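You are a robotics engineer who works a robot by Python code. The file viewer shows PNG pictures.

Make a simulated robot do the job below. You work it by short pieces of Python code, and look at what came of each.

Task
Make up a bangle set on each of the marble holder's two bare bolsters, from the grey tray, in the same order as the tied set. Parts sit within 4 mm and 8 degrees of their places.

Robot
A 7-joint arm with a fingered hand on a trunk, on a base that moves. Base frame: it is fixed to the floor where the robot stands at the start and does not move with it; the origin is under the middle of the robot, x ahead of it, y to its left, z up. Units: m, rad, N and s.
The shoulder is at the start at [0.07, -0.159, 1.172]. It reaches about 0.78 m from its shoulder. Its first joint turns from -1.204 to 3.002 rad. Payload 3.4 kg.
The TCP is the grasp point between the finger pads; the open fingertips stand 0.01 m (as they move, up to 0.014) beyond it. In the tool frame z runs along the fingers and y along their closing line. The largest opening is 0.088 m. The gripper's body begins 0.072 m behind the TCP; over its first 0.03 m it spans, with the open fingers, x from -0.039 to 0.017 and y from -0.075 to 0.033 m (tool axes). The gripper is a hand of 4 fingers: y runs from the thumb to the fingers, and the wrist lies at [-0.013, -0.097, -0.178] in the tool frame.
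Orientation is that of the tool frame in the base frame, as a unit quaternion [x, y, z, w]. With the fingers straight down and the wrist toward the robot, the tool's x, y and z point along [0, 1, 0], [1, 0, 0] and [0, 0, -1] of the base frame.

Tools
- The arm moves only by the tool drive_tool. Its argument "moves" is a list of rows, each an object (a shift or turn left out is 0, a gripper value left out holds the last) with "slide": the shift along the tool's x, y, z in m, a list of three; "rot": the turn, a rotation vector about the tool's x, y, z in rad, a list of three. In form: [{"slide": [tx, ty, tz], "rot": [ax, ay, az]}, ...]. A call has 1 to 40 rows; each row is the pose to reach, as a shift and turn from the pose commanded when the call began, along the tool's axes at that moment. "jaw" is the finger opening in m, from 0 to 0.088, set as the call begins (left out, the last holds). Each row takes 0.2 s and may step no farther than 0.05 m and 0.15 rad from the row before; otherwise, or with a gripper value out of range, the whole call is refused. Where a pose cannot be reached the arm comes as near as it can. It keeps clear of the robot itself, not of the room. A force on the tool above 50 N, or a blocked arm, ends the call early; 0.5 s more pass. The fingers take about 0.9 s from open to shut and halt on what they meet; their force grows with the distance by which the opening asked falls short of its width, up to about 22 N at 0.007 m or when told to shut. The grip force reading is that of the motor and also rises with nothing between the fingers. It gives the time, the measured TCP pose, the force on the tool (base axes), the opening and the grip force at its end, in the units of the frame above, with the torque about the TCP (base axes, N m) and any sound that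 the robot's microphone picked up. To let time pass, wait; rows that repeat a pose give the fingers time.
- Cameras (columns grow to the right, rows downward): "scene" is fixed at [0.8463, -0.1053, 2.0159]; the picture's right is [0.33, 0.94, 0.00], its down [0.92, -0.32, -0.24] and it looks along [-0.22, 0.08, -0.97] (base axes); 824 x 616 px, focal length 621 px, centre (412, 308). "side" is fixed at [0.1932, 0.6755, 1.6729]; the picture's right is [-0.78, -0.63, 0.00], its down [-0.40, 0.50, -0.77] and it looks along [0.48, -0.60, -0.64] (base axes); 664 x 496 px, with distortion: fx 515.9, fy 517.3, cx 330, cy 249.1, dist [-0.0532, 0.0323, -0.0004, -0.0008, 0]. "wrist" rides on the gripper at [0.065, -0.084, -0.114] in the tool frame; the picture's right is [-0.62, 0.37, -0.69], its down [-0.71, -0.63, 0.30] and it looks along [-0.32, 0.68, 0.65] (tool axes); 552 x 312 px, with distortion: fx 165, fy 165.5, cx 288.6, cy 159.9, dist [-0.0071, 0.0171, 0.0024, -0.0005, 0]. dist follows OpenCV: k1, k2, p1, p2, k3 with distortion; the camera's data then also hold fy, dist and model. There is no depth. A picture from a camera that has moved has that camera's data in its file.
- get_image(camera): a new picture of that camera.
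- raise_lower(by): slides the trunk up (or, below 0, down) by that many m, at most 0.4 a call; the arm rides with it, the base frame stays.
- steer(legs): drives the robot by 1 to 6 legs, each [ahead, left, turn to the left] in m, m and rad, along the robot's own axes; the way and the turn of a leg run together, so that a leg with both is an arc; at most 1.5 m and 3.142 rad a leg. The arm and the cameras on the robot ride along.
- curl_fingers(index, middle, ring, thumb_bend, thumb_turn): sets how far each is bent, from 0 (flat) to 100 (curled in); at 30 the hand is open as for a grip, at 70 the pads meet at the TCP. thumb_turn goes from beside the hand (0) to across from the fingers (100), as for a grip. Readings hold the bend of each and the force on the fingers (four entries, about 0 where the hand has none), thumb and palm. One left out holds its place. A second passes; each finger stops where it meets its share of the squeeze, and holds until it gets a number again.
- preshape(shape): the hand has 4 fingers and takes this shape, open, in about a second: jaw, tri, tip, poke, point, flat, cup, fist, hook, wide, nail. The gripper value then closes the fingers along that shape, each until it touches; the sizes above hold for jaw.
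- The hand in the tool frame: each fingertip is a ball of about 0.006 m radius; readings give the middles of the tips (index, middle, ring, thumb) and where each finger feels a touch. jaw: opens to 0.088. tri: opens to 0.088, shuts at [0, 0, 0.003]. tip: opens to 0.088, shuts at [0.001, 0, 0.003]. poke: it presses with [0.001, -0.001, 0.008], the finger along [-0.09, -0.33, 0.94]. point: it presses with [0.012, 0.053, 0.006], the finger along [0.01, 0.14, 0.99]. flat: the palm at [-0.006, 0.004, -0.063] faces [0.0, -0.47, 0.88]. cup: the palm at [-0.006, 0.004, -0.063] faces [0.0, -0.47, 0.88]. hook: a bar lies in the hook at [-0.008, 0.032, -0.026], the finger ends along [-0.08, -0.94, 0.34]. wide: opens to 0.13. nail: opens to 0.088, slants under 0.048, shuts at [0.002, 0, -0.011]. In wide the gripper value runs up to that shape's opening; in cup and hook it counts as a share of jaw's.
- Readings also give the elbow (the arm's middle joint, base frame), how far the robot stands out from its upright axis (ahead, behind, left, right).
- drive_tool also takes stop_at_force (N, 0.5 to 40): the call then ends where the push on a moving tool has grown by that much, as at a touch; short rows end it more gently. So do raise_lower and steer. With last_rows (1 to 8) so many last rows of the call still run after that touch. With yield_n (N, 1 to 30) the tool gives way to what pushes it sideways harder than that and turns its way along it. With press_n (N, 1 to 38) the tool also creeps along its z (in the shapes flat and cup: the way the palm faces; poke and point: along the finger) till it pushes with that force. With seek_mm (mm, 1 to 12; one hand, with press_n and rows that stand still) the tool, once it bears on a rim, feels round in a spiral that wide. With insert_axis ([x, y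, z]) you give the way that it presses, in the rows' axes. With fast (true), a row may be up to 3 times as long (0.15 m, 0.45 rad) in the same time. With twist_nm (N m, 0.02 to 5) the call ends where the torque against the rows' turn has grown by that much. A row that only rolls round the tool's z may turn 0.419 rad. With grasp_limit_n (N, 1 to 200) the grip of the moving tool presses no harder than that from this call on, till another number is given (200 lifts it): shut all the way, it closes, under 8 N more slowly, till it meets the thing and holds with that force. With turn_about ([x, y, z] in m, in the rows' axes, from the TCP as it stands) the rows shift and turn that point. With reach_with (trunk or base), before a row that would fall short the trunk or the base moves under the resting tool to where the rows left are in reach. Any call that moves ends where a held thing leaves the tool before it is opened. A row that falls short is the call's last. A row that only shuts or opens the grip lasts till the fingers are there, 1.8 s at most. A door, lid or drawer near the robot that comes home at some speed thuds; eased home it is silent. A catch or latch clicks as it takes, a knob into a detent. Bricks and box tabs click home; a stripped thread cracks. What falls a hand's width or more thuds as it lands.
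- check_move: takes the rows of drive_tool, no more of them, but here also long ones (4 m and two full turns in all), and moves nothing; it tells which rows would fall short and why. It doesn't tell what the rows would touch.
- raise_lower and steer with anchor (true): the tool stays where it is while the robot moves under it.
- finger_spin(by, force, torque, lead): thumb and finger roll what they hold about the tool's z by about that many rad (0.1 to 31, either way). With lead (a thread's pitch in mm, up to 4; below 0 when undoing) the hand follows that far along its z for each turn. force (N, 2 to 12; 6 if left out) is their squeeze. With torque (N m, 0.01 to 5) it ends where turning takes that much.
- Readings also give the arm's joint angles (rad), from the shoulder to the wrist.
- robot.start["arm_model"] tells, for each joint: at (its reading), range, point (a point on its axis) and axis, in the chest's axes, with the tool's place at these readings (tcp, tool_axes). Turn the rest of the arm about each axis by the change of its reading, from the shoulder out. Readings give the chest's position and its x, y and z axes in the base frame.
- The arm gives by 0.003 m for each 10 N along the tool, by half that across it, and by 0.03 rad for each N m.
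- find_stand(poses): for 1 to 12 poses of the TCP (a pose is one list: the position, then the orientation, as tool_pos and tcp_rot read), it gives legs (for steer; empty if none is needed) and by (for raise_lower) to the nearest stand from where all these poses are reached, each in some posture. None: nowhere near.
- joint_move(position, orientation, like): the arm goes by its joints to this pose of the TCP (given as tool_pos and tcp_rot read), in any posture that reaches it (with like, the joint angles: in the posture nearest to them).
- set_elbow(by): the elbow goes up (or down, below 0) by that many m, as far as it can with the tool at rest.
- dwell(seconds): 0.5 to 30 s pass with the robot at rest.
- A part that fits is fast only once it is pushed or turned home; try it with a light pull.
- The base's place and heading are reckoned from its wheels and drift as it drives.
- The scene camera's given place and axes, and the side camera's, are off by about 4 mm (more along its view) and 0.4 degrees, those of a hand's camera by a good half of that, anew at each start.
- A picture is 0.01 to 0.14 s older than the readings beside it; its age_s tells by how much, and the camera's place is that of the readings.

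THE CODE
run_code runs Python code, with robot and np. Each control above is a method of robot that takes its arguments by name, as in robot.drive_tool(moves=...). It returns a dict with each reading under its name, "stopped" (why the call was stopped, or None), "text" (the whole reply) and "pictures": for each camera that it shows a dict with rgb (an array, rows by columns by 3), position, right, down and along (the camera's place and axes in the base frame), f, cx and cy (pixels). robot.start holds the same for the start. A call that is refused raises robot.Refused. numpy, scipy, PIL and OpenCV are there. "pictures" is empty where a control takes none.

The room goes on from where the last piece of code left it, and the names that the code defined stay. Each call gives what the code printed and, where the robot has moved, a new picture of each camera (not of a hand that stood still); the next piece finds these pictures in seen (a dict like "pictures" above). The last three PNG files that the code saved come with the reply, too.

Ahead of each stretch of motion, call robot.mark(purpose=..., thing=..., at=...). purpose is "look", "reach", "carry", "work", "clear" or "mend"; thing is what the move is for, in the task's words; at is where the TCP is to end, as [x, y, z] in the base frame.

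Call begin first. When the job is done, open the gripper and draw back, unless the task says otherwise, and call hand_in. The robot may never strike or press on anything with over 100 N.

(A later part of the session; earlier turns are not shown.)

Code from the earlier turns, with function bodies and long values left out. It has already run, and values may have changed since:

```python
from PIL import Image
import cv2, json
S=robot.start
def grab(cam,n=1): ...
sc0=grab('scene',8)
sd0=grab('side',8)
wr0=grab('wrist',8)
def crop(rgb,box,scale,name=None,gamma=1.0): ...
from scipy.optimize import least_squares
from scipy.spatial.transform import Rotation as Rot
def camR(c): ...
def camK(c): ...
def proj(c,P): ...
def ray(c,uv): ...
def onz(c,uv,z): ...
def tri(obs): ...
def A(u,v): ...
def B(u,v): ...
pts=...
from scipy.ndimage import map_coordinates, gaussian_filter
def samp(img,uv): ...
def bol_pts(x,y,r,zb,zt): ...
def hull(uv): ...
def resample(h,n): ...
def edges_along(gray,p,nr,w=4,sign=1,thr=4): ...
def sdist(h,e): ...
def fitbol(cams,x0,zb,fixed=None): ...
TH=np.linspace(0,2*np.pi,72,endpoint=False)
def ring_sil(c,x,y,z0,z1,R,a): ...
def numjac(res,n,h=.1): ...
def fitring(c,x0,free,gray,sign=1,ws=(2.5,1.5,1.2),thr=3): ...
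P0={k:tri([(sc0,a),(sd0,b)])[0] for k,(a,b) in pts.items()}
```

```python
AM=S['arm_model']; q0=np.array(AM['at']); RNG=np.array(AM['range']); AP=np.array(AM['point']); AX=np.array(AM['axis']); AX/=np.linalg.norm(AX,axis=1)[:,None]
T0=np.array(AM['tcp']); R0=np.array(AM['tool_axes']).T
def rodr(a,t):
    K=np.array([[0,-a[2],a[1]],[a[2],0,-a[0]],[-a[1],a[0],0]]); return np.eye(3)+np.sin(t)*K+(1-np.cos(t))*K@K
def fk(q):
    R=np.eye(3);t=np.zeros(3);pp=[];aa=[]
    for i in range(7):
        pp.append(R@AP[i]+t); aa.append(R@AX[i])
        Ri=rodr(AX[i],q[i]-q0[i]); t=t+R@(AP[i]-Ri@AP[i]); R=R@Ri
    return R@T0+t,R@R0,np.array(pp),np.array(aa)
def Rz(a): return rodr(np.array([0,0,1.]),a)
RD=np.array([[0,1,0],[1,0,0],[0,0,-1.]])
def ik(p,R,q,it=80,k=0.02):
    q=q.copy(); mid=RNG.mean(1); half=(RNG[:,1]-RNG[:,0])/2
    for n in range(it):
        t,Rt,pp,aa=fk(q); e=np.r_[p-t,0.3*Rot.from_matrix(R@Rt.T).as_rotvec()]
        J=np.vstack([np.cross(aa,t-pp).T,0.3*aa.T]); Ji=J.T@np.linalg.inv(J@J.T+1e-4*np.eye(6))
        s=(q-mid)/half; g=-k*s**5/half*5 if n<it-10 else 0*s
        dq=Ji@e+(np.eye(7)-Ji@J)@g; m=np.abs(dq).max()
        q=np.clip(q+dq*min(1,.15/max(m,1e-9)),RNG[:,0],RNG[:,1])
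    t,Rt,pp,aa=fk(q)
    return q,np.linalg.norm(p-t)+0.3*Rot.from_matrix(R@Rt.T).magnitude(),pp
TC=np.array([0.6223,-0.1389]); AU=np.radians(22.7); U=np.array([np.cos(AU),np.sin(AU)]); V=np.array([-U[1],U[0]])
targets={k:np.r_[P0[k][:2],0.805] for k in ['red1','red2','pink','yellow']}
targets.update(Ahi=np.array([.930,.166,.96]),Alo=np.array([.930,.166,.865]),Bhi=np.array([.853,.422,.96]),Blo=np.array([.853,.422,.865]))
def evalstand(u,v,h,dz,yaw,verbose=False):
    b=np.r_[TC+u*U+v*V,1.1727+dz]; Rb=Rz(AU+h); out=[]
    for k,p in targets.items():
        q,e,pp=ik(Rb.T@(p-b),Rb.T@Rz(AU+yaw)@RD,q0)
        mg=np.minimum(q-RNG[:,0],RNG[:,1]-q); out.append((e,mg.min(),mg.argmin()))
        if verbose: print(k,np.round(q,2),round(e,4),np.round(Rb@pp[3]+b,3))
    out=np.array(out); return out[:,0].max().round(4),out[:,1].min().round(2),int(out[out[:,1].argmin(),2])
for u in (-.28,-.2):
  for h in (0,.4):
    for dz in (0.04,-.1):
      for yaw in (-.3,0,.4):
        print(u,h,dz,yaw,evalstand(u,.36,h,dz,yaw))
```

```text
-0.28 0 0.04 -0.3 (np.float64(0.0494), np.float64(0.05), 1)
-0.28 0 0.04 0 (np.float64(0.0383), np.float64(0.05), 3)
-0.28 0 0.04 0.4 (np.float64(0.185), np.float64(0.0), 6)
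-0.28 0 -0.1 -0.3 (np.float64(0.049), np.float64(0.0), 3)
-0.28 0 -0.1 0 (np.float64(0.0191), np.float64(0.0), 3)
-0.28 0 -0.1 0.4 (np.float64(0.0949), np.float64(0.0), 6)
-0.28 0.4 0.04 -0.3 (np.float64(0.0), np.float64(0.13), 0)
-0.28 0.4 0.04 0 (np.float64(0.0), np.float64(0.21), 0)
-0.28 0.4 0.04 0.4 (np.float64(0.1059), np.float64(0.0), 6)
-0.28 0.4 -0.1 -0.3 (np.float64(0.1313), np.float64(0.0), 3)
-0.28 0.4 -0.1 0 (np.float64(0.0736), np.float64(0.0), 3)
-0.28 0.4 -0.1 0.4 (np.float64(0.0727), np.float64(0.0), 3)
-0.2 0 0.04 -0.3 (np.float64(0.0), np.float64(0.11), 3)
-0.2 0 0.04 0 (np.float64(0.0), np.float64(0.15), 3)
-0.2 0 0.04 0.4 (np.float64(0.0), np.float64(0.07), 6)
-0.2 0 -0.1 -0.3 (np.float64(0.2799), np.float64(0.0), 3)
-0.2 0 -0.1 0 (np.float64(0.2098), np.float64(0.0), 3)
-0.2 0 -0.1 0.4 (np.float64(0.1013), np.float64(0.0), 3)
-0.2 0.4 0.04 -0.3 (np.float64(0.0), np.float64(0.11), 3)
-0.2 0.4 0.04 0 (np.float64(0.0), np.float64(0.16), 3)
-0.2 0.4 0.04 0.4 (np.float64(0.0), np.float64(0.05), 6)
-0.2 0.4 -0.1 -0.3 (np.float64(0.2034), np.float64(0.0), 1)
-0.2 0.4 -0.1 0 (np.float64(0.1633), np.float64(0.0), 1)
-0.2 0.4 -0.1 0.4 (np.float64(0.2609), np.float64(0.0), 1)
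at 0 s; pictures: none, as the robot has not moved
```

```python
rng=np.random.default_rng(0)
def branches(u,v,h,dz,yaw,p,n=40):
    b=np.r_[TC+u*U+v*V,1.1727+dz]; Rb=Rz(AU+h); sol=[]
    for i in range(n):
        q,e,pp=ik(Rb.T@(p-b),Rb.T@Rz(AU+yaw)@RD,RNG[:,0]+rng.random(7)*(RNG[:,1]-RNG[:,0]),it=150)
        if e<1e-3 and not any(np.abs(q-s[0]).max()<.5 for s in sol): sol.append((q,Rb@pp[3]+b))
    for q,el in sorted(sol,key=lambda s:-np.minimum(s[0]-RNG[:,0],RNG[:,1]-s[0]).min()):
        print(np.round(q,2),np.round(el,2),np.minimum(q-RNG[:,0],RNG[:,1]-q).min().round(2))
for k in ('red2','pink','Bhi'):
    print(k); branches(-.24,.38,0.2,0.04,0,targets[k])
def quat(R): return Rot.from_matrix(R).as_quat()
poses=[list(p)+list(quat(Rz(AU)@RD)) for p in targets.values()]
print(robot.find_stand(poses=[[float(a) for a in p] for p in poses])['text'])
```

```text
red2
[ 0.46  0.8   1.71  2.25 -0.09  1.56 -1.49] [ 0.58 -0.06  1.02] 0.26
[ 1.19  0.66  0.97  2.25  0.19  1.54 -0.97] [0.66 0.02 1.11] 0.26
[ 1.66  0.16  0.48  2.25  0.45  1.33 -0.36] [0.65 0.16 1.21] 0.26
[ 1.48  0.43  0.67  2.25 -2.81 -1.45  2.49] [0.67 0.09 1.17] 0.06
[ 1.85 -0.36  0.25  2.25 -2.59 -1.07 -3.  ] [0.55 0.26 1.26] 0.0
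pink
[ 1.03  1.38  1.41  1.69  0.54  0.48 -1.9 ] [ 0.61 -0.16  1.17] 0.82
[ 1.84  1.19  0.39  1.69  0.24  0.37 -1.29] [ 0.64 -0.12  1.22] 0.82
[ 1.96  0.8  -0.06  1.69 -0.38  0.41 -0.24] [ 0.67 -0.03  1.26] 0.82
[ 1.78  0.23 -0.48  1.69 -0.66  0.72  0.69] [0.67 0.12 1.24] 0.63
[ 1.7   0.1  -0.6   1.69  2.5  -0.81 -2.27] [0.65 0.15 1.23] 0.36
[ 0.86  1.38  1.61  1.69 -2.58 -0.5   1.19] [ 0.6  -0.16  1.16] 0.28
[ 1.4   1.35  0.98  1.69 -2.67 -0.44  1.4 ] [ 0.62 -0.15  1.18] 0.2
[ 0.46 -0.25 -2.07  1.69 -0.02  1.29  2.22] [0.49 0.14 0.97] 0.15
[ 0.09  0.09 -2.53  1.69 -2.86 -1.22 -0.43] [0.46 0.02 0.94] 0.0
[ 1.96  0.88  0.01  1.69  2.86 -0.38  2.71] [ 0.67 -0.05  1.26] 0.0
Bhi
[ 1.51  0.43  1.42  1.16  1.    1.04 -2.  ] [0.67 0.1  1.19] 0.83
[ 1.7   0.37  1.06  1.16 -1.91 -0.88  1.24] [0.67 0.12 1.23] 0.77
[ 1.88  0.23  0.67  1.16  1.53  0.67 -1.84] [0.65 0.14 1.28] 0.63
[ 1.95  0.12  0.48  1.16 -1.42 -0.55  1.29] [0.63 0.16 1.29] 0.52
[ 2.02 -0.11  0.11  1.16 -0.82 -0.34  1.05] [0.6  0.21 1.31] 0.29
[ 2.01 -0.29 -0.16  1.16 -0.06 -0.26  0.53] [0.57 0.23 1.3 ] 0.11
[ 2.   -0.37 -0.28  1.16 -2.81  0.27 -2.9 ] [0.56 0.25 1.3 ] 0.04
legs: [[0.3, 0.15, 0.0], [0.0, 0.0, 0.524]]
by: 0.0
at 0 s; pictures: scene, wrist, side
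```

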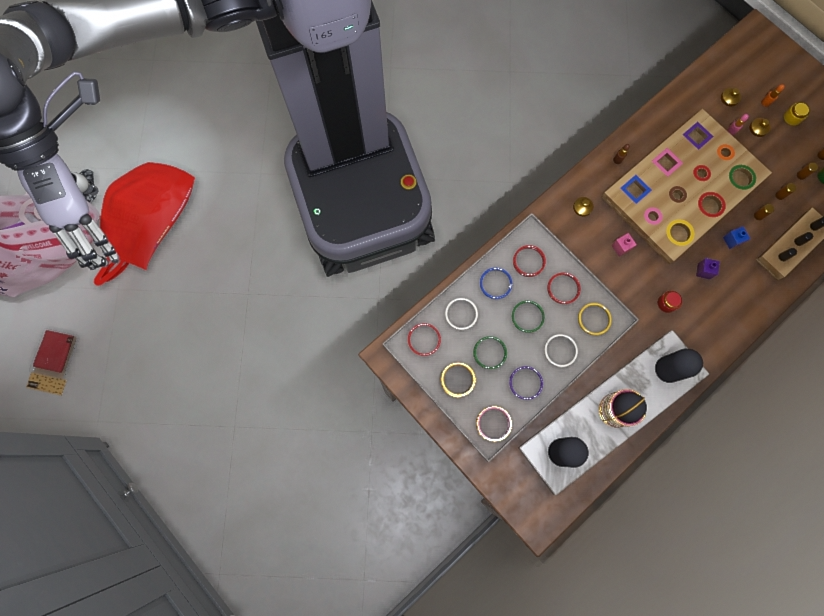

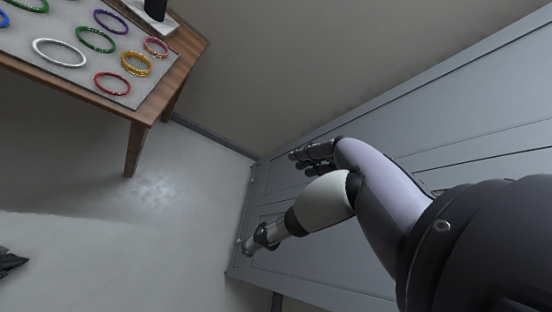

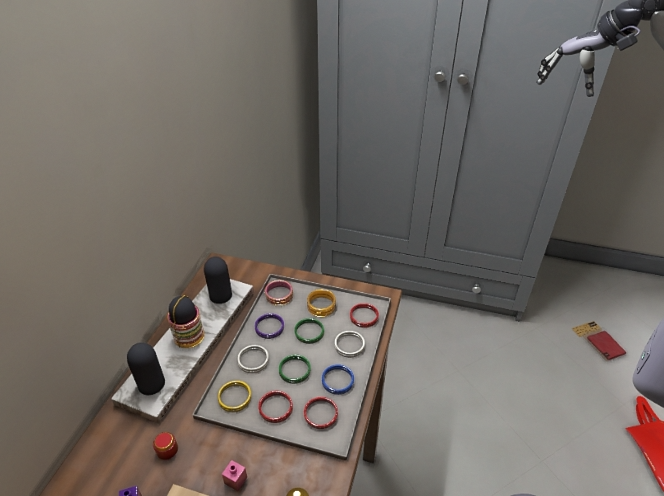

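```python
def pose(r): return np.array(r['tool_pos'],float),Rot.from_quat(r['tcp_rot']).as_matrix()
tp,tR=pose(S)
def rect(c,tp,tR,x,ylim=(-.09,.08),zlim=(-.13,.03),s=5000,gamma=.7,off=(0,0)):
    ys=np.arange(ylim[0],ylim[1],1/s); zs=np.arange(zlim[0],zlim[1],1/s); Y,Z=np.meshgrid(ys,zs)
    P=np.c_[np.full(Y.size,x),Y.ravel(),Z.ravel()]@tR.T+tp; uv=(proj(c,P)+off).reshape(*Y.shape,2).astype(np.float32)
    im=cv2.remap(c['rgb'].astype(np.float32),uv[...,0],uv[...,1],cv2.INTER_CUBIC)
    im=(255*(np.clip(im,0,255)/255)**gamma).astype(np.uint8).copy()
    for y in np.arange(-.08,.08,.02):
        X=int((y-ylim[0])*s); cv2.line(im,(X,0),(X,im.shape[0]),(255,255,0),1); cv2.putText(im,'%d'%round(y*1000),(X+2,12),0,.45,(255,0,0))
    for z in np.arange(-.12,.03,.02):
        X=int((z-zlim[0])*s); cv2.line(im,(0,X),(im.shape[1],X),(255,255,0),1); cv2.putText(im,'%d'%round(z*1000),(2,X-2),0,.45,(255,0,0))
    for t in S['fingertips']: cv2.circle(im,(int((t[1]-ylim[0])*s),int((t[2]-zlim[0])*s)),int(.006*s),(0,255,0),1)
    return im
Image.fromarray(np.hstack([rect(sd0,tp,tR,0.003),rect(wr0,tp,tR,0.003)])).save('a.png')
def Wc(u,v): return (220+(u+.5)/5-.5,120+(v+.5)/5-.5)
def Sd(u,v): return (525+(u+.5)/9-.5,0+(v+.5)/9-.5)
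for n,a,b in [('thumb tip',Wc(140,640),Sd(586,842)),('thumb ip',Wc(232,585),Sd(580,770)),('thumb mcp',Wc(385,515),Sd(575,625)),('thumb base',Wc(672,345),Sd(562,450)),('index tip',Wc(367,180),Sd(128,738)),('index knuckle',Wc(605,115),Sd(318,455))]:
    p,e=tri([(wr0,a),(sd0,b)]); print(n,tR.T@(p-tp),e)
print(proj(wr0,np.array(S['fingertips'])@tR.T+tp),Wc(367,180),Wc(403,228),Wc(447,262),Wc(140,640))
print(proj(sd0,np.array(S['fingertips'])@tR.T+tp),Sd(128,738),Sd(586,842))
```

```text
thumb tip [ 0.0006 -0.0496  0.0049] [array([ 2.32, -4.34]), array([1.51, 0.65])]
thumb ip [-0.0006 -0.0422 -0.0093] [array([ 1.44, -2.31]), array([0.78, 0.48])]
thumb mcp [ 0.0011 -0.0333 -0.0382] [array([ 3.27, -3.77]), array([1.08, 1.17])]
thumb base [ 0.0023 -0.018  -0.0739] [array([ 0.9 , -0.28]), array([0.  , 0.28])]
index tip [0.0033 0.0547 0.0077] [array([ 0.86, -0.57]), array([0.22, 0.56])]
index knuckle [ 0.0077  0.0291 -0.0624] [array([ 2.33, -0.88]), array([-0.01,  1.01])]
[[295.1064 155.4894]
 [301.9105 163.5916]
 [310.6426 171.7007]
 [252.8647 243.7279]] (293.0, 155.6) (300.2, 165.2) (309.0, 172.0) (247.6, 247.6)
[[542.1269  80.2222]
 [543.8161  78.6337]
 [546.7037  75.4825]
 [591.8277  91.9935]] (538.7777777777778, 81.55555555555556) (589.6666666666666, 93.11111111111111)
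at 0 s; pictures: a.png
```

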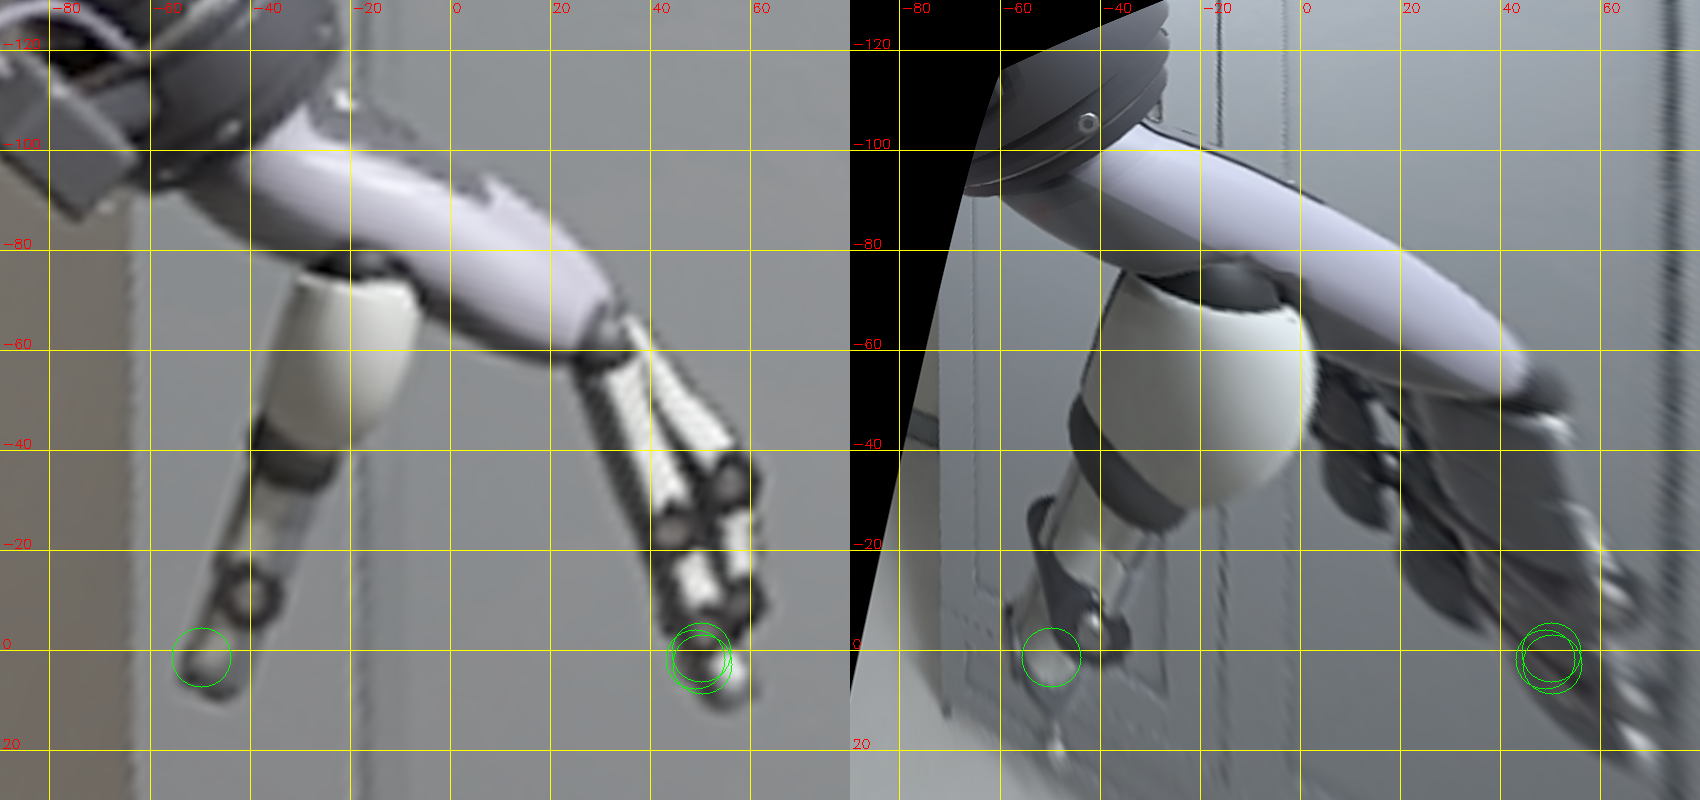

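```python
names=['red1','white1','blue','red2','gold','green1','green2','red3','pink','purple','white2','yellow']
cor=np.array([P0[k][:2] for k in('trayNW','trayN','trayE','trayS')])
def clear(k,yaw,pos,cor,gap=.078):
    R=Rz(AU+yaw)@RD; c=pos[k][:2]; h=gap/2+.006
    tips=[(0.005,h),(-.009,h+.003),(-.023,.05),(0,-h)]
    m=1;mr=1
    for t in tips:
        p=c+(R@[t[0]+.001,t[1],0])[:2]
        for j in names:
            if j!=k: m=min(m,np.linalg.norm(p-pos[j][:2])-.034-.007)
        for i in range(4):
            e=cor[(i+1)%4]-cor[i]; n=np.array([e[1],-e[0]])/np.linalg.norm(e)
            mr=min(mr,(p-cor[i])@n-.007-.002)
    return m,mr
ys=np.radians(np.arange(-60,46,10)); print(np.degrees(ys))
for k in names:
    print(k.ljust(7),np.round([min(clear(k,y,P0,cor))*1000 for y in ys],0),np.round([(P0[k][:2]-TC)@U,(P0[k][:2]-TC)@V],3))
tg=[('red1',-.7),('red2',-.3),('pink',-.9),('yellow',-.4),('Ahi',-.35),('Alo',-.35),('Bhi',-.35),('Blo',-.35),('red2',0),('Bhi',0)]
def evalstand(u,v,h,dz,verbose=False):
    b=np.r_[TC+u*U+v*V,1.1727+dz]; Rb=Rz(AU+h); out=[]
    for k,yaw in tg:
        q,e,pp=ik(Rb.T@(targets[k]-b),Rb.T@Rz(AU+yaw)@RD,np.array([1.5,.7,.9,1.7,.5,1.,-1.5]),it=60)
        mg=np.minimum(q-RNG[:,0],RNG[:,1]-q); out.append((e,mg.min(),mg.argmin()))
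        if verbose: print(k,np.round(q,2),round(e,4),np.round(Rb@pp[3]+b,3))
    out=np.array(out); return float(out[:,0].max().round(4)),float(out[:,1].min().round(2)),int(out[out[:,1].argmin(),2]),tg[out[:,1].argmin()]
for u in (-.30,-.26):
  for v in (.36,.44):
    for h in (0,.2,.4):
        print(u,v,h,evalstand(u,v,h,0),evalstand(u,v,h,0.04))
```

```text
[-60. -50. -40. -30. -20. -10.   0.  10.  20.  30.  40.]
red1    [ 3.  5.  4. -0. -4. -6. -7. -7. -5. -2.  3.] [0.067 0.116]
white1  [-1.  5. 13. 11.  8.  5.  4.  1.  0.  3.  9.] [0.078 0.207]
blue    [ 1.  5. 12. 11.  8.  6.  5.  1. -2. -2.  3.] [0.077 0.303]
red2    [-7.  0.  9. 14.  8.  4.  3.  0. -4. -7. -5.] [0.089 0.387]
gold    [-3. -1.  3.  7. 14. 19. 19. 14. 12. 13. 18.] [0.171 0.11 ]
green1  [-9. -4.  4. 13.  9.  6.  4.  2. -3. -5. -3.] [0.173 0.196]
green2  [11. 15. 19. 13.  8.  6.  4.  1. -3. -2.  2.] [0.171 0.303]
red3    [ 2.  7. 13.  7.  3.  0. -1. -5. -8. -8. -3.] [0.177 0.398]
pink    [ -8.  -6.  -3.  -7.  -9. -11. -15. -18. -19. -19. -17.] [0.278 0.105]
purple  [ 7.  8. 12.  8.  6.  5.  0. -3. -4. -4. -2.] [0.263 0.207]
white2  [ 1.  5. 12.  8.  6.  4. -0. -3. -5. -4. -3.] [0.263 0.303]
yellow  [ 1.  5. 11.  7.  5.  3. -1. -4. -5. -5. -3.] [0.264 0.398]
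-0.3 0.36 0 (0.0613, 0.12, 1, ('Blo', -0.35)) (0.0743, 0.11, 1, ('Blo', -0.35))
-0.3 0.36 0.2 (0.0242, 0.15, 3, ('red1', -0.7)) (0.0368, 0.25, 3, ('Bhi', -0.35))
-0.3 0.36 0.4 (0.0, 0.11, 3, ('red1', -0.7)) (0.0003, 0.17, 3, ('Blo', -0.35))
-0.3 0.44 0 (0.0315, 0.19, 3, ('Blo', -0.35)) (0.0442, 0.25, 3, ('Bhi', -0.35))
-0.3 0.44 0.2 (0.0, 0.19, 3, ('red2', 0)) (0.007, 0.1, 3, ('Blo', -0.35))
-0.3 0.44 0.4 (0.0, 0.1, 3, ('red2', 0)) (0.0, 0.22, 3, ('red2', 0))
-0.26 0.36 0 (0.0213, 0.03, 1, ('Bhi', -0.35)) (0.0328, 0.1, 1, ('Blo', -0.35))
-0.26 0.36 0.2 (0.0, 0.05, 3, ('red1', -0.7)) (0.0, 0.18, 3, ('red1', -0.7))
-0.26 0.36 0.4 (0.0, 0.02, 3, ('red1', -0.7)) (0.0, 0.15, 3, ('red1', -0.7))
-0.26 0.44 0 (0.0, 0.18, 3, ('red2', 0)) (0.0012, 0.16, 3, ('Blo', -0.35))
-0.26 0.44 0.2 (0.0, 0.09, 3, ('red2', 0)) (0.0, 0.21, 3, ('red2', 0))
-0.26 0.44 0.4 (0.0, 0.01, 3, ('red2', 0)) (0.0, 0.14, 3, ('red2', 0))
at 0 s; pictures: none, as the robot has not moved
```

```python
Y=np.radians(-37)
targets['red2hi']=targets['red2']+[0,0,.05]
tg=[('red1',-.8),('red2',-.55),('pink',-.7),('yellow',Y),('Ahi',Y),('Alo',Y),('Bhi',Y),('Blo',Y),('red2hi',Y)]
res=[]
for u in (-.30,-.27,-.24):
  for v in (.40,.48,.56):
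    for h in (-.3,0,.3):
        res.append((u,v,h,evalstand(u,v,h,0.0),evalstand(u,v,h,0.04)))
for r in res: print(r)
```

```text
(-0.3, 0.4, -0.3, (0.2715, 0.0, 1, ('Bhi', np.float64(-0.6457718232379019))), (0.2193, 0.03, 1, ('Bhi', np.float64(-0.6457718232379019))))
(-0.3, 0.4, 0, (0.0658, 0.15, 1, ('Blo', np.float64(-0.6457718232379019))), (0.0763, 0.16, 1, ('Blo', np.float64(-0.6457718232379019))))
(-0.3, 0.4, 0.3, (0.011, 0.17, 3, ('red1', -0.8)), (0.0236, 0.19, 3, ('Bhi', np.float64(-0.6457718232379019))))
(-0.3, 0.48, -0.3, (0.1262, 0.06, 1, ('Bhi', np.float64(-0.6457718232379019))), (0.133, 0.07, 1, ('Bhi', np.float64(-0.6457718232379019))))
(-0.3, 0.48, 0, (0.0384, 0.19, 3, ('Blo', np.float64(-0.6457718232379019))), (0.0513, 0.12, 3, ('Alo', np.float64(-0.6457718232379019))))
(-0.3, 0.48, 0.3, (0.0, 0.08, 3, ('red2hi', np.float64(-0.6457718232379019))), (0.0, 0.17, 3, ('red2hi', np.float64(-0.6457718232379019))))
(-0.3, 0.56, -0.3, (0.0769, 0.1, 1, ('Blo', np.float64(-0.6457718232379019))), (0.0893, 0.09, 1, ('Blo', np.float64(-0.6457718232379019))))
(-0.3, 0.56, 0, (0.0237, 0.11, 3, ('Ahi', np.float64(-0.6457718232379019))), (0.0362, 0.25, 3, ('Bhi', np.float64(-0.6457718232379019))))
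(-0.3, 0.56, 0.3, (0.0, 0.02, 3, ('red2hi', np.float64(-0.6457718232379019))), (0.0008, 0.12, 3, ('red2hi', np.float64(-0.6457718232379019))))
(-0.27, 0.4, -0.3, (0.2571, 0.0, 1, ('Bhi', np.float64(-0.6457718232379019))), (0.2709, 0.0, 1, ('Bhi', np.float64(-0.6457718232379019))))
(-0.27, 0.4, 0, (0.0355, 0.07, 1, ('Bhi', np.float64(-0.6457718232379019))), (0.0476, 0.12, 1, ('Blo', np.float64(-0.6457718232379019))))
(-0.27, 0.4, 0.3, (0.0, 0.1, 3, ('red1', -0.8)), (0.0, 0.23, 3, ('red1', -0.8)))
(-0.27, 0.48, -0.3, (0.1441, 0.0, 1, ('Bhi', np.float64(-0.6457718232379019))), (0.1124, 0.05, 1, ('Bhi', np.float64(-0.6457718232379019))))
(-0.27, 0.48, 0, (0.0069, 0.16, 3, ('red2hi', np.float64(-0.6457718232379019))), (0.019, 0.25, 3, ('red2hi', np.float64(-0.6457718232379019))))
(-0.27, 0.48, 0.3, (0.0047, 0.0, 3, ('red2hi', np.float64(-0.6457718232379019))), (0.0, 0.09, 3, ('red2hi', np.float64(-0.6457718232379019))))
(-0.27, 0.56, -0.3, (0.0442, 0.07, 1, ('Bhi', np.float64(-0.6457718232379019))), (0.0558, 0.09, 1, ('Blo', np.float64(-0.6457718232379019))))
(-0.27, 0.56, 0, (0.0, 0.07, 3, ('red2hi', np.float64(-0.6457718232379019))), (0.003, 0.16, 3, ('Alo', np.float64(-0.6457718232379019))))
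(-0.27, 0.56, 0.3, (0.048, 0.0, 3, ('red2hi', np.float64(-0.6457718232379019))), (0.0, 0.04, 3, ('red2hi', np.float64(-0.6457718232379019))))
(-0.24, 0.4, -0.3, (0.2692, 0.0, 1, ('Bhi', np.float64(-0.6457718232379019))), (0.2581, 0.0, 1, ('Bhi', np.float64(-0.6457718232379019))))
(-0.24, 0.4, 0, (0.006, 0.1, 3, ('red1', -0.8)), (0.0173, 0.11, 1, ('Blo', np.float64(-0.6457718232379019))))
(-0.24, 0.4, 0.3, (0.0, 0.04, 3, ('red1', -0.8)), (0.0, 0.17, 3, ('red1', -0.8)))
(-0.24, 0.48, -0.3, (0.1266, 0.0, 1, ('Bhi', np.float64(-0.6457718232379019))), (0.1033, 0.0, 1, ('Bhi', np.float64(-0.6457718232379019))))
(-0.24, 0.48, 0, (0.0, 0.07, 3, ('red2hi', np.float64(-0.6457718232379019))), (0.0, 0.17, 3, ('red2hi', np.float64(-0.6457718232379019))))
(-0.24, 0.48, 0.3, (0.0554, 0.0, 3, ('red2hi', np.float64(-0.6457718232379019))), (0.0, 0.03, 3, ('red2hi', np.float64(-0.6457718232379019))))
(-0.24, 0.56, -0.3, (0.012, 0.09, 1, ('Blo', np.float64(-0.6457718232379019))), (0.0234, 0.05, 1, ('Bhi', np.float64(-0.6457718232379019))))
(-0.24, 0.56, 0, (0.0143, 0.0, 3, ('red2hi', np.float64(-0.6457718232379019))), (0.0, 0.08, 3, ('red2hi', np.float64(-0.6457718232379019))))
(-0.24, 0.56, 0.3, (0.1115, 0.0, 3, ('red2', -0.55)), (0.0228, 0.0, 3, ('red2hi', np.float64(-0.6457718232379019))))
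at 0 s; pictures: none, as the robot has not moved
```

```python
targets['white1']=np.r_[P0['white1'][:2],.805]; targets['red1hi']=targets['red1']+[0,0,.05]
for YB in (Y,-.3):
    tg=[('red1',-.8),('red1hi',-.8),('red2',-.55),('pink',-.7),('Alo',YB),('Bhi',YB),('Blo',YB),('red2hi',-.55)]
    res=[]
    for u in (-.29,-.27,-.25):
      for v in (.38,.42,.46):
        for h in (.15,.3,.45):
            res.append((u,v,h,evalstand(u,v,h,0.04)))
    res=[r for r in res if r[3][0]<1e-3]; res.sort(key=lambda r:-r[3][1])
    print(YB); [print(r) for r in res[:6]]
tg=[('red1',-.8),('red1hi',-.8),('red2',-.55),('pink',-.7),('yellow',Y),('Ahi',Y),('Alo',Y),('Bhi',Y),('Blo',Y),('red2hi',-.55),('Blo',-.3)]
evalstand(-.27,.42,.3,.04,True)
```

```text
-0.6457718232379019
(-0.27, 0.46, 0.15, (0.0, 0.17, 3, ('red2hi', -0.55)))
(-0.29, 0.46, 0.3, (0.0, 0.15, 3, ('red2hi', -0.55)))
(-0.29, 0.42, 0.45, (0.0, 0.14, 3, ('red2hi', -0.55)))
(-0.25, 0.46, 0.15, (0.0, 0.13, 3, ('red2hi', -0.55)))
(-0.27, 0.42, 0.3, (0.0, 0.11, 3, ('red1hi', -0.8)))
(-0.27, 0.46, 0.3, (0.0, 0.1, 3, ('red2hi', -0.55)))
-0.3
(-0.29, 0.46, 0.15, (0.0, 0.23, 3, ('red2hi', -0.55)))
(-0.27, 0.46, 0.15, (0.0, 0.17, 3, ('red2hi', -0.55)))
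(-0.29, 0.42, 0.3, (0.0, 0.15, 3, ('red1hi', -0.8)))
(-0.29, 0.46, 0.3, (0.0, 0.15, 3, ('red2hi', -0.55)))
(-0.29, 0.42, 0.45, (0.0, 0.14, 3, ('red2hi', -0.55)))
(-0.27, 0.42, 0.15, (0.0, 0.13, 3, ('red1hi', -0.8)))
red1 [ 1.36  1.78  0.73  2.26  0.09  1.14 -0.85] 0.0 [ 0.509 -0.172  1.201]
red1hi [ 1.41  2.    0.86  2.41  0.2   1.17 -1.1 ] 0.0 [ 0.459 -0.196  1.211]
red2 [ 1.31  0.71  0.91  2.2   0.53  1.65 -0.47] 0.0 [0.636 0.08  1.138]
pink [ 1.49  1.31  0.87  1.59  0.63  0.83 -1.2 ] 0.0 [ 0.605 -0.076  1.188]
yellow [ 1.39  0.64  1.05  1.62  0.77  1.33 -0.85] 0.0 [0.638 0.106 1.156]
Ahi [ 1.8   1.08  0.98  1.32  1.09  1.02 -1.72] 0.0 [ 0.633 -0.015  1.232]
Alo [ 1.55  0.97  0.96  1.16  1.04  0.83 -1.58] 0.0 [0.641 0.015 1.194]
Bhi [ 1.61  0.37  1.16  0.9   1.18  1.26 -1.51] 0.0 [0.622 0.183 1.213]
Blo [ 1.38  0.25  1.18  0.63  1.11  1.1  -1.51] 0.0 [0.601 0.209 1.151]
red2hi [ 1.48  0.74  0.89  2.34  0.65  1.69 -0.46] 0.0 [0.644 0.078 1.175]
Blo [ 1.45  0.41  1.11  0.89  1.09  0.89 -1.68] 0.0 [0.623 0.171 1.168]
at 0 s; pictures: none, as the robot has not moved
```

```python
def unwrap(c,x,y,R=.032,z0=.80,z1=.895,span=1.25,s=8000):
    a0=np.arctan2(c['position'][1]-y,c['position'][0]-x)
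    an=a0+np.linspace(-span,span,int(2*span*R*s)); zs=np.arange(z1,z0,-1/s); Aa,Z=np.meshgrid(an,zs)
    P=np.c_[x+R*np.cos(Aa.ravel()),y+R*np.sin(Aa.ravel()),Z.ravel()]; uv=proj(c,P).reshape(*Z.shape,2).astype(np.float32)
    return np.clip(cv2.remap(c['rgb'].astype(np.float32),uv[...,0],uv[...,1],cv2.INTER_LANCZOS4),0,255),zs
im,zs=unwrap(sd0,.8945,.2945)
av=np.repeat(im[:,120:-120].mean(1,keepdims=True),200,1)
o=(255*(np.hstack([im,av])/255)**.7).astype(np.uint8).copy()
for z in np.arange(.80,.895,.01): cv2.putText(o,'%.2f'%z,(0,int((.895-z)*8000)),0,.5,(0,255,255))
Image.fromarray(o).save('a.png')
crop(sc0['rgb'],(590,380,656,436),16,'b.png')
```

```text
at 0 s; pictures: a.png, b.png
```

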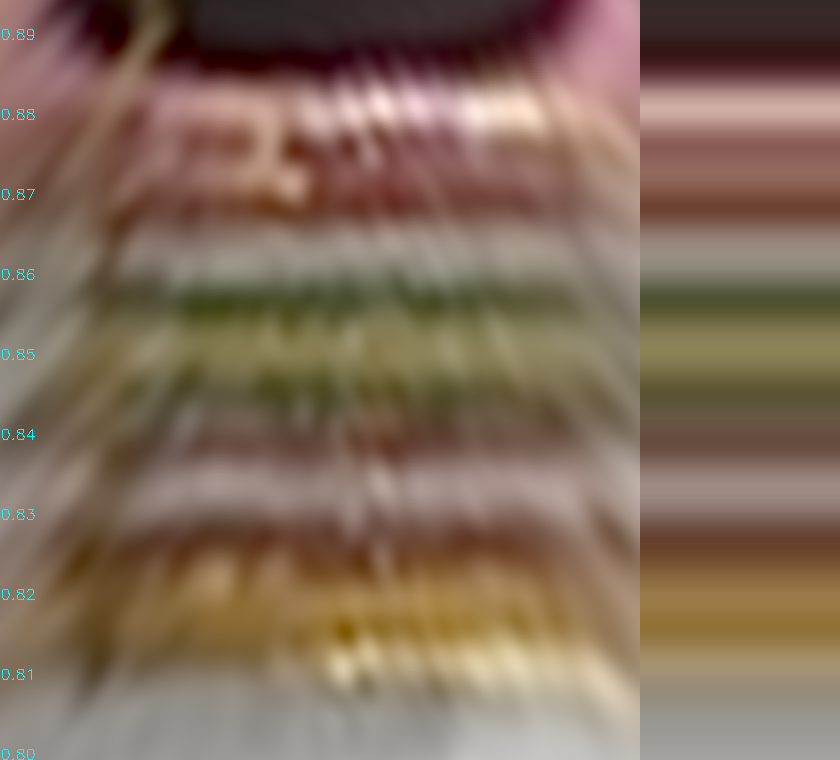

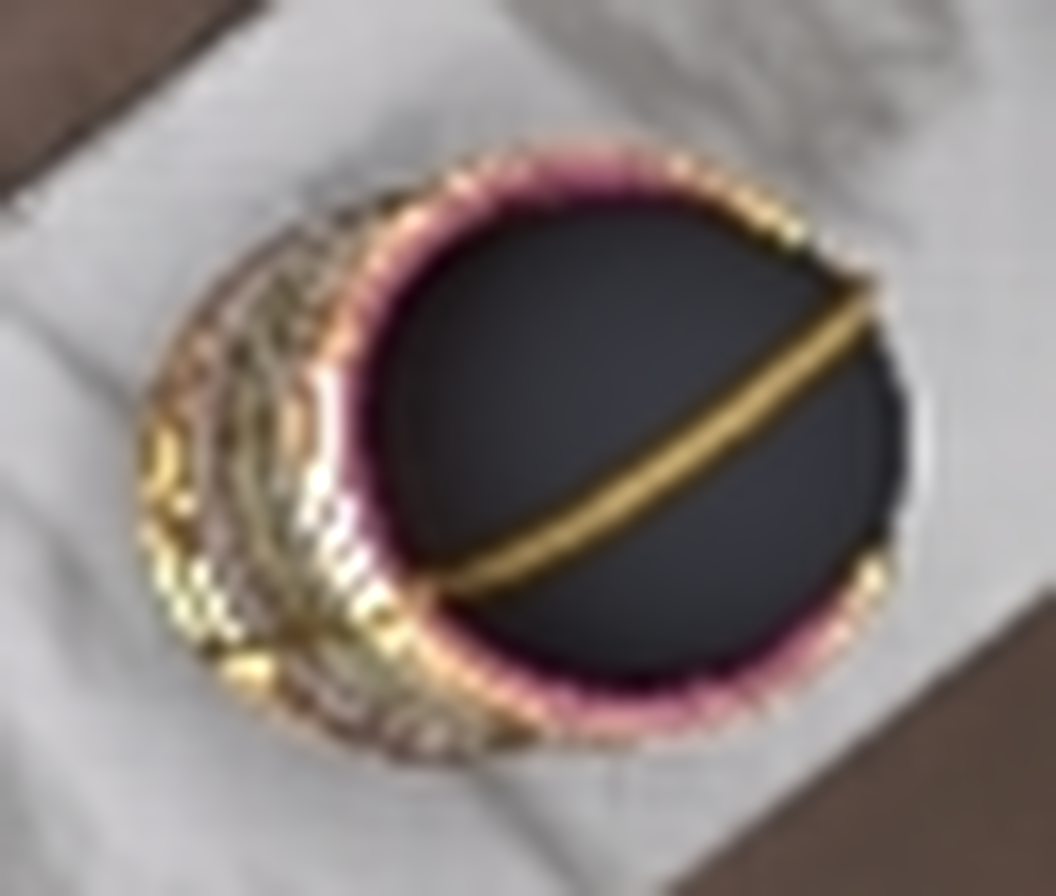

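```python
robot.mark(purpose='reach',thing='gold bangle in the grey tray',at=[0.737,0.029,0.815])
r=robot.steer(legs=[[0.245,0.107,0.596]])
print(r['text'])
```

```text
time_s: 2.4
tool_pos: [0.7877, 0.0921, 1.2701]
tcp_rot: [0.472, 0.881, 0.0, -0.001]
contact_force: [1.1, 1.1, 0.7]
torque: [-0.02, -0.05, -0.01]
finger_gap: 0.0876
finger_force: 0.0
shape: jaw
bend: [30.0, 30.0, 30.0, 30.0, 97.0]
finger forces: [0.0, 0.0, 0.0, 0.0, 0.0, 0.1]
fingertips: [[0.0047, 0.0491, 0.0018], [-0.0089, 0.0504, 0.0029], [-0.0233, 0.0503, 0.0005], [0.0002, -0.0497, 0.0014]]
joint angles: [2.632, 1.3, 1.227, 1.468, 1.674, 1.639, -2.988]
elbow: [0.5383, -0.1074, 1.2528]
trunk travel left (down, up): [-0.795, 0.045]
robot x, y, heading: [0.204, 0.172, 0.586]
stands out: [0.509, 0.244, 0.257, 0.483]
chest position: [0.1999, 0.1718, 1.1714]
chest axes: [[0.8327, 0.5538, -0.0008], [-0.5538, 0.8327, 0.0015], [0.0015, -0.0008, 1.0]]
at 2 s; pictures: scene, wrist, side
```

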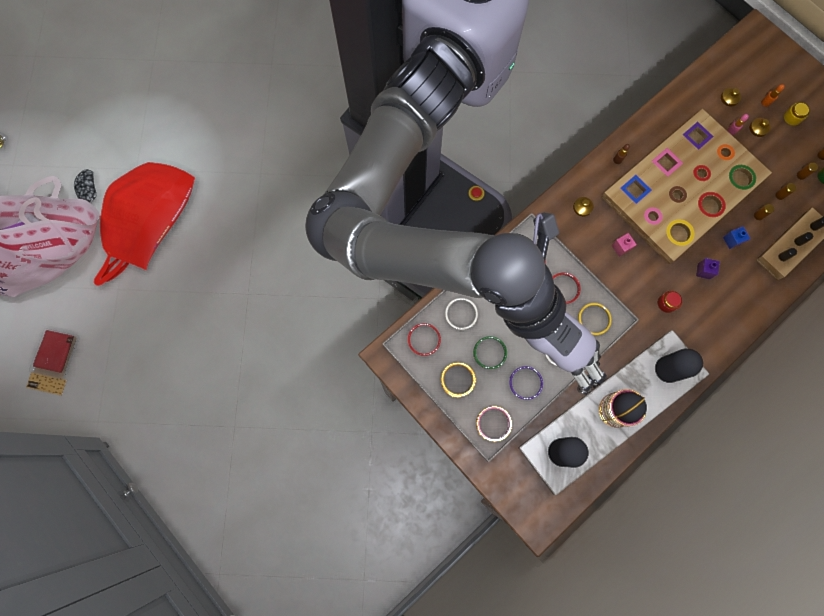

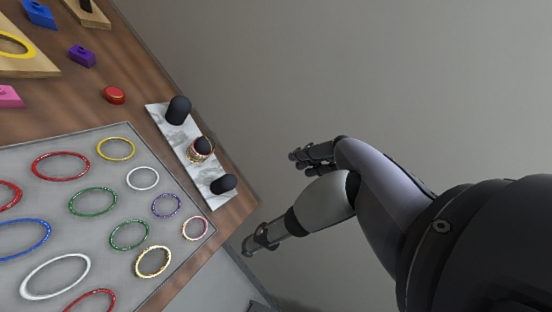

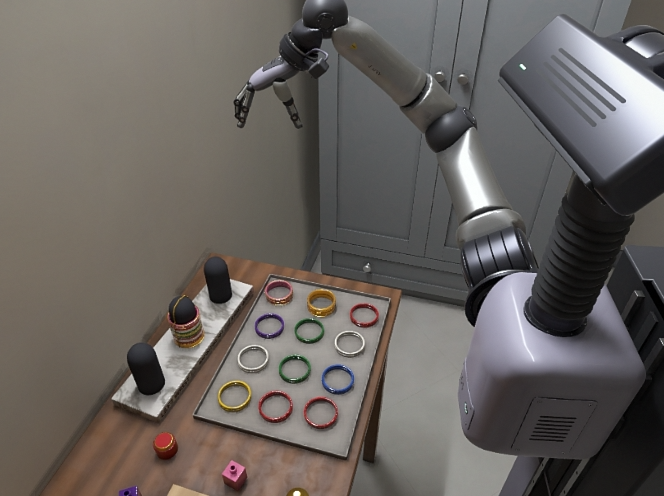

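```python
import pickle
last=r; print(repr(r['tool_pos']),repr(r['tcp_rot']))
def snap(tag,n=6,cams=('wrist','scene','side')):
    v={c:grab(c,n if c=='wrist' else 2) for c in cams}; v['tp'],v['tR']=pose(last); v['tips']=np.array(last['fingertips']); v['tag']=tag
    VIEWS[tag]=v; return v
VIEWS={}
v=snap('top')
# nominal hand-camera mount from the readings
for c,(p_,R_) in ((wr0,pose(S)),(v['wrist'],pose(r))):
    print(R_.T@(c['position']-p_), camR(c)@R_)
cmd=list(pose(r))
def RY(yaw): return Rz(AU+yaw)@RD
def row(p,R,base=None):
    b=base or cmd
    return {'slide':[float(a) for a in b[1].T@(np.array(p)-b[0])],'rot':[float(a) for a in Rot.from_matrix(b[1].T@R).as_rotvec()]}
seq=[((.76,.06,1.03),0),((.737,.029,.81),-.5),((.8,.2,.96),-.5),((.853,.422,.96),-.45),((.853,.422,.88),-.45),((.853,.422,.96),-.45),((.555,.252,.87),-.55),((.555,.252,.80),-.55),((.555,.252,.87),-.55),((.93,.166,.96),-.45),((.93,.166,.88),-.45),((.93,.166,.96),-.45),((.638,-.005,.86),-.8),((.638,-.005,.80),-.8)]
print(robot.check_move(moves=[row(p,RY(y)) for p,y in seq])['text'])
```

```text
[0.7877, 0.0921, 1.2701] [0.472, 0.881, 0.0, -0.001]
[ 0.0659 -0.0843 -0.1128] [[-0.6205  0.3663 -0.6934]
 [-0.7144 -0.6287  0.3072]
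 [-0.3235  0.686   0.6518]]
[ 0.064  -0.0838 -0.1139] [[-0.6201  0.3663 -0.6938]
 [-0.7135 -0.631   0.3045]
 [-0.3262  0.6838  0.6526]]
every row is in reach
fingertips at the last pose, as now bent (base frame): [[0.684, -0.02, 0.799], [0.679, -0.033, 0.798], [0.674, -0.046, 0.801], [0.591, 0.014, 0.8]]
at 2 s; pictures: scene, wrist, side
```

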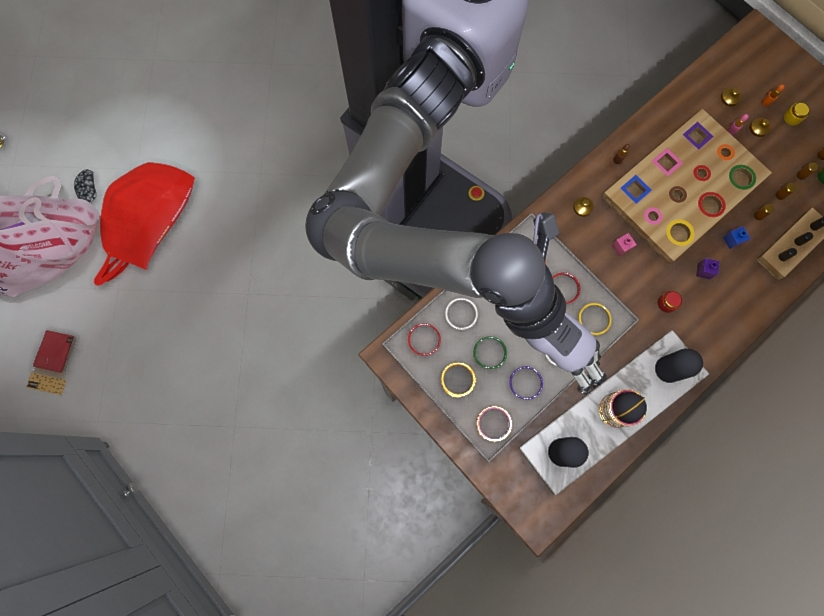

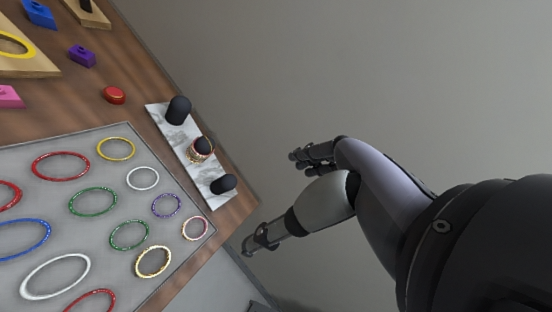

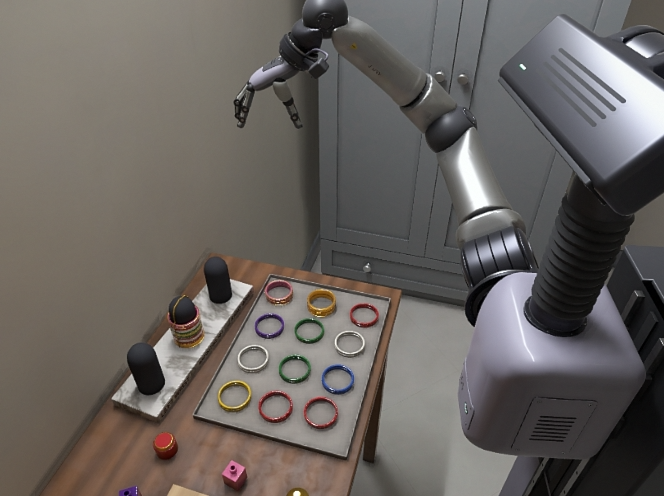

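```python
CM_p=np.array([.065,-.084,-.114]); CM_R=camR(wr0)@pose(S)[1]
def wcam(p,R):
    c=dict(wr0); c['position']=p+R@CM_p; M=CM_R@R.T; c['right'],c['down'],c['along']=M; return c
for p,y in [((.77,.075,1.08),0),((.765,.07,1.04),0),((.76,.06,1.0),0),((.775,.08,1.02),0.15),((.775,.08,.98),0.15),((.76,.06,.95),0.15),((.76,.06,1.04),-.2),((.737,.029,.87),-.4)]:
    c=wcam(np.array(p),RY(y)); print(p,y,proj(c,[[.87,.275,.812],[.87,.275,.882],[.93,.166,.87],[.853,.422,.87],[.737,.029,.81]]).round().tolist())
```

```text
(0.77, 0.075, 1.08) 0 [[196.0, 118.0], [207.0, 103.0], [248.0, 145.0], [164.0, 40.0], [183.0, 249.0]]
(0.765, 0.07, 1.04) 0 [[203.0, 108.0], [216.0, 90.0], [258.0, 136.0], [170.0, 22.0], [191.0, 245.0]]
(0.76, 0.06, 1.0) 0 [[210.0, 94.0], [225.0, 72.0], [268.0, 124.0], [175.0, -3.0], [200.0, 238.0]]
(0.775, 0.08, 1.02) 0.15 [[219.0, 113.0], [234.0, 96.0], [270.0, 146.0], [201.0, 33.0], [185.0, 256.0]]
(0.775, 0.08, 0.98) 0.15 [[227.0, 104.0], [244.0, 84.0], [281.0, 139.0], [208.0, 15.0], [193.0, 257.0]]
(0.76, 0.06, 0.95) 0.15 [[237.0, 88.0], [256.0, 66.0], [293.0, 124.0], [219.0, -5.0], [208.0, 237.0]]
(0.76, 0.06, 1.04) -0.2 [[178.0, 97.0], [189.0, 75.0], [243.0, 121.0], [108.0, -11.0], [197.0, 237.0]]
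(0.737, 0.029, 0.87) -0.4 [[159.0, -20.0], [167.0, -112.0], [273.0, 29.0], [-1085.0, -1959.0], [246.0, 201.0]]
at 2 s; pictures: none, as the robot has not moved
```

```python
from scipy.interpolate import PchipInterpolator, CubicSpline
LOG=[]
def brief(r):
    p,R=pose(r)
    print('t',r['time_s'],'stop',r['stopped'],'pos',p,'err',np.round((p-cmd[0])*1000,1),'rot',np.round(Rot.from_matrix(R@cmd[1].T).as_rotvec(),3),'F',r['contact_force'],'gap',r['finger_gap'],'ff',r['finger forces'],'trunk',r['trunk travel left (down, up)'][1])
    known=set(S.keys())
    ex={k:v for k,v in r.items() if k not in known}
    if ex: print('   extra',ex)
    tl=[l for l in r['text'].split('\n') if l.split(':')[0] not in r]
    if tl: print('   ',tl)
def drive(poses,**kw):
    global last,cmd
    rows=[row(p,R) for p,R in poses]
    r=robot.drive_tool(moves=rows,**kw); last=r; LOG.append(r['text'])
    cmd=[np.array(poses[-1][0],float),poses[-1][1]]
    brief(r); return r
def slerp(Ra,Rb,s): return Ra@Rot.from_rotvec(s*Rot.from_matrix(Ra.T@Rb).as_rotvec()).as_matrix()
def line(p,R=None,step=.04,start=None,n=None):
    a=start or cmd; R=a[1] if R is None else R; p=np.array(p,float)
    d=np.linalg.norm(p-a[0]); an=Rot.from_matrix(a[1].T@R).magnitude()
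    n=n or max(1,int(np.ceil(max(d/step,an/.12)*1.5)))
    s=np.arange(1,n+1)/n; s=s*s*(3-2*s)
    return [(a[0]+(p-a[0])*t,slerp(a[1],R,t)) for t in s]
robot.mark(purpose='reach',thing='gold bangle in the grey tray',at=[0.737,0.029,0.815])
r=robot.preshape(shape='tri'); print(r['fingertips'],r['bend'])
r=drive(line([.752,.048,.95],RY(.17),step=.048),jaw=.08)
print(r['fingertips'],r['bend'],r['joint angles'])
v=snap('s1'); print(v['tR'].T@(v['wrist']['position']-v['tp']))
crop(v['wrist']['rgb'],(0,0,400,312),3.5,'a.png')
crop(v['wrist']['rgb'],(215,35,295,115),12,'b.png',.8)
```

```text
[[0.0072, 0.0494, 0.0018], [-0.007, 0.0498, 0.003], [-0.0207, -0.0054, -0.0414], [0.0002, -0.0497, 0.0014]] [31.0, 30.0, 91.0, 30.0, 97.0]
t 7.0 stop None pos [0.751  0.0485 0.9526] err [-1.   0.5  2.6] rot [0.003 0.001 0.001] F [0.7, 0.6, -0.1] gap 0.0812 ff [0.0, 0.1, 0.0, 0.1, 0.0, 0.0] trunk 0.045
   extra {"joints allow a turn about the tool's z of": [6.109, 0.0]}
[[0.0062, 0.0463, 0.0042], [-0.0064, 0.0463, 0.0035], [-0.0207, -0.0059, -0.0463], [0.0007, -0.047, 0.0018]] [34.0, 34.0, 95.0, 32.0, 98.0] [2.25, 2.021, 0.958, 2.051, 1.248, 1.07, -3.005]
[ 0.064  -0.0833 -0.1134]
at 7 s; pictures: scene, wrist, side, a.png, b.png
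```

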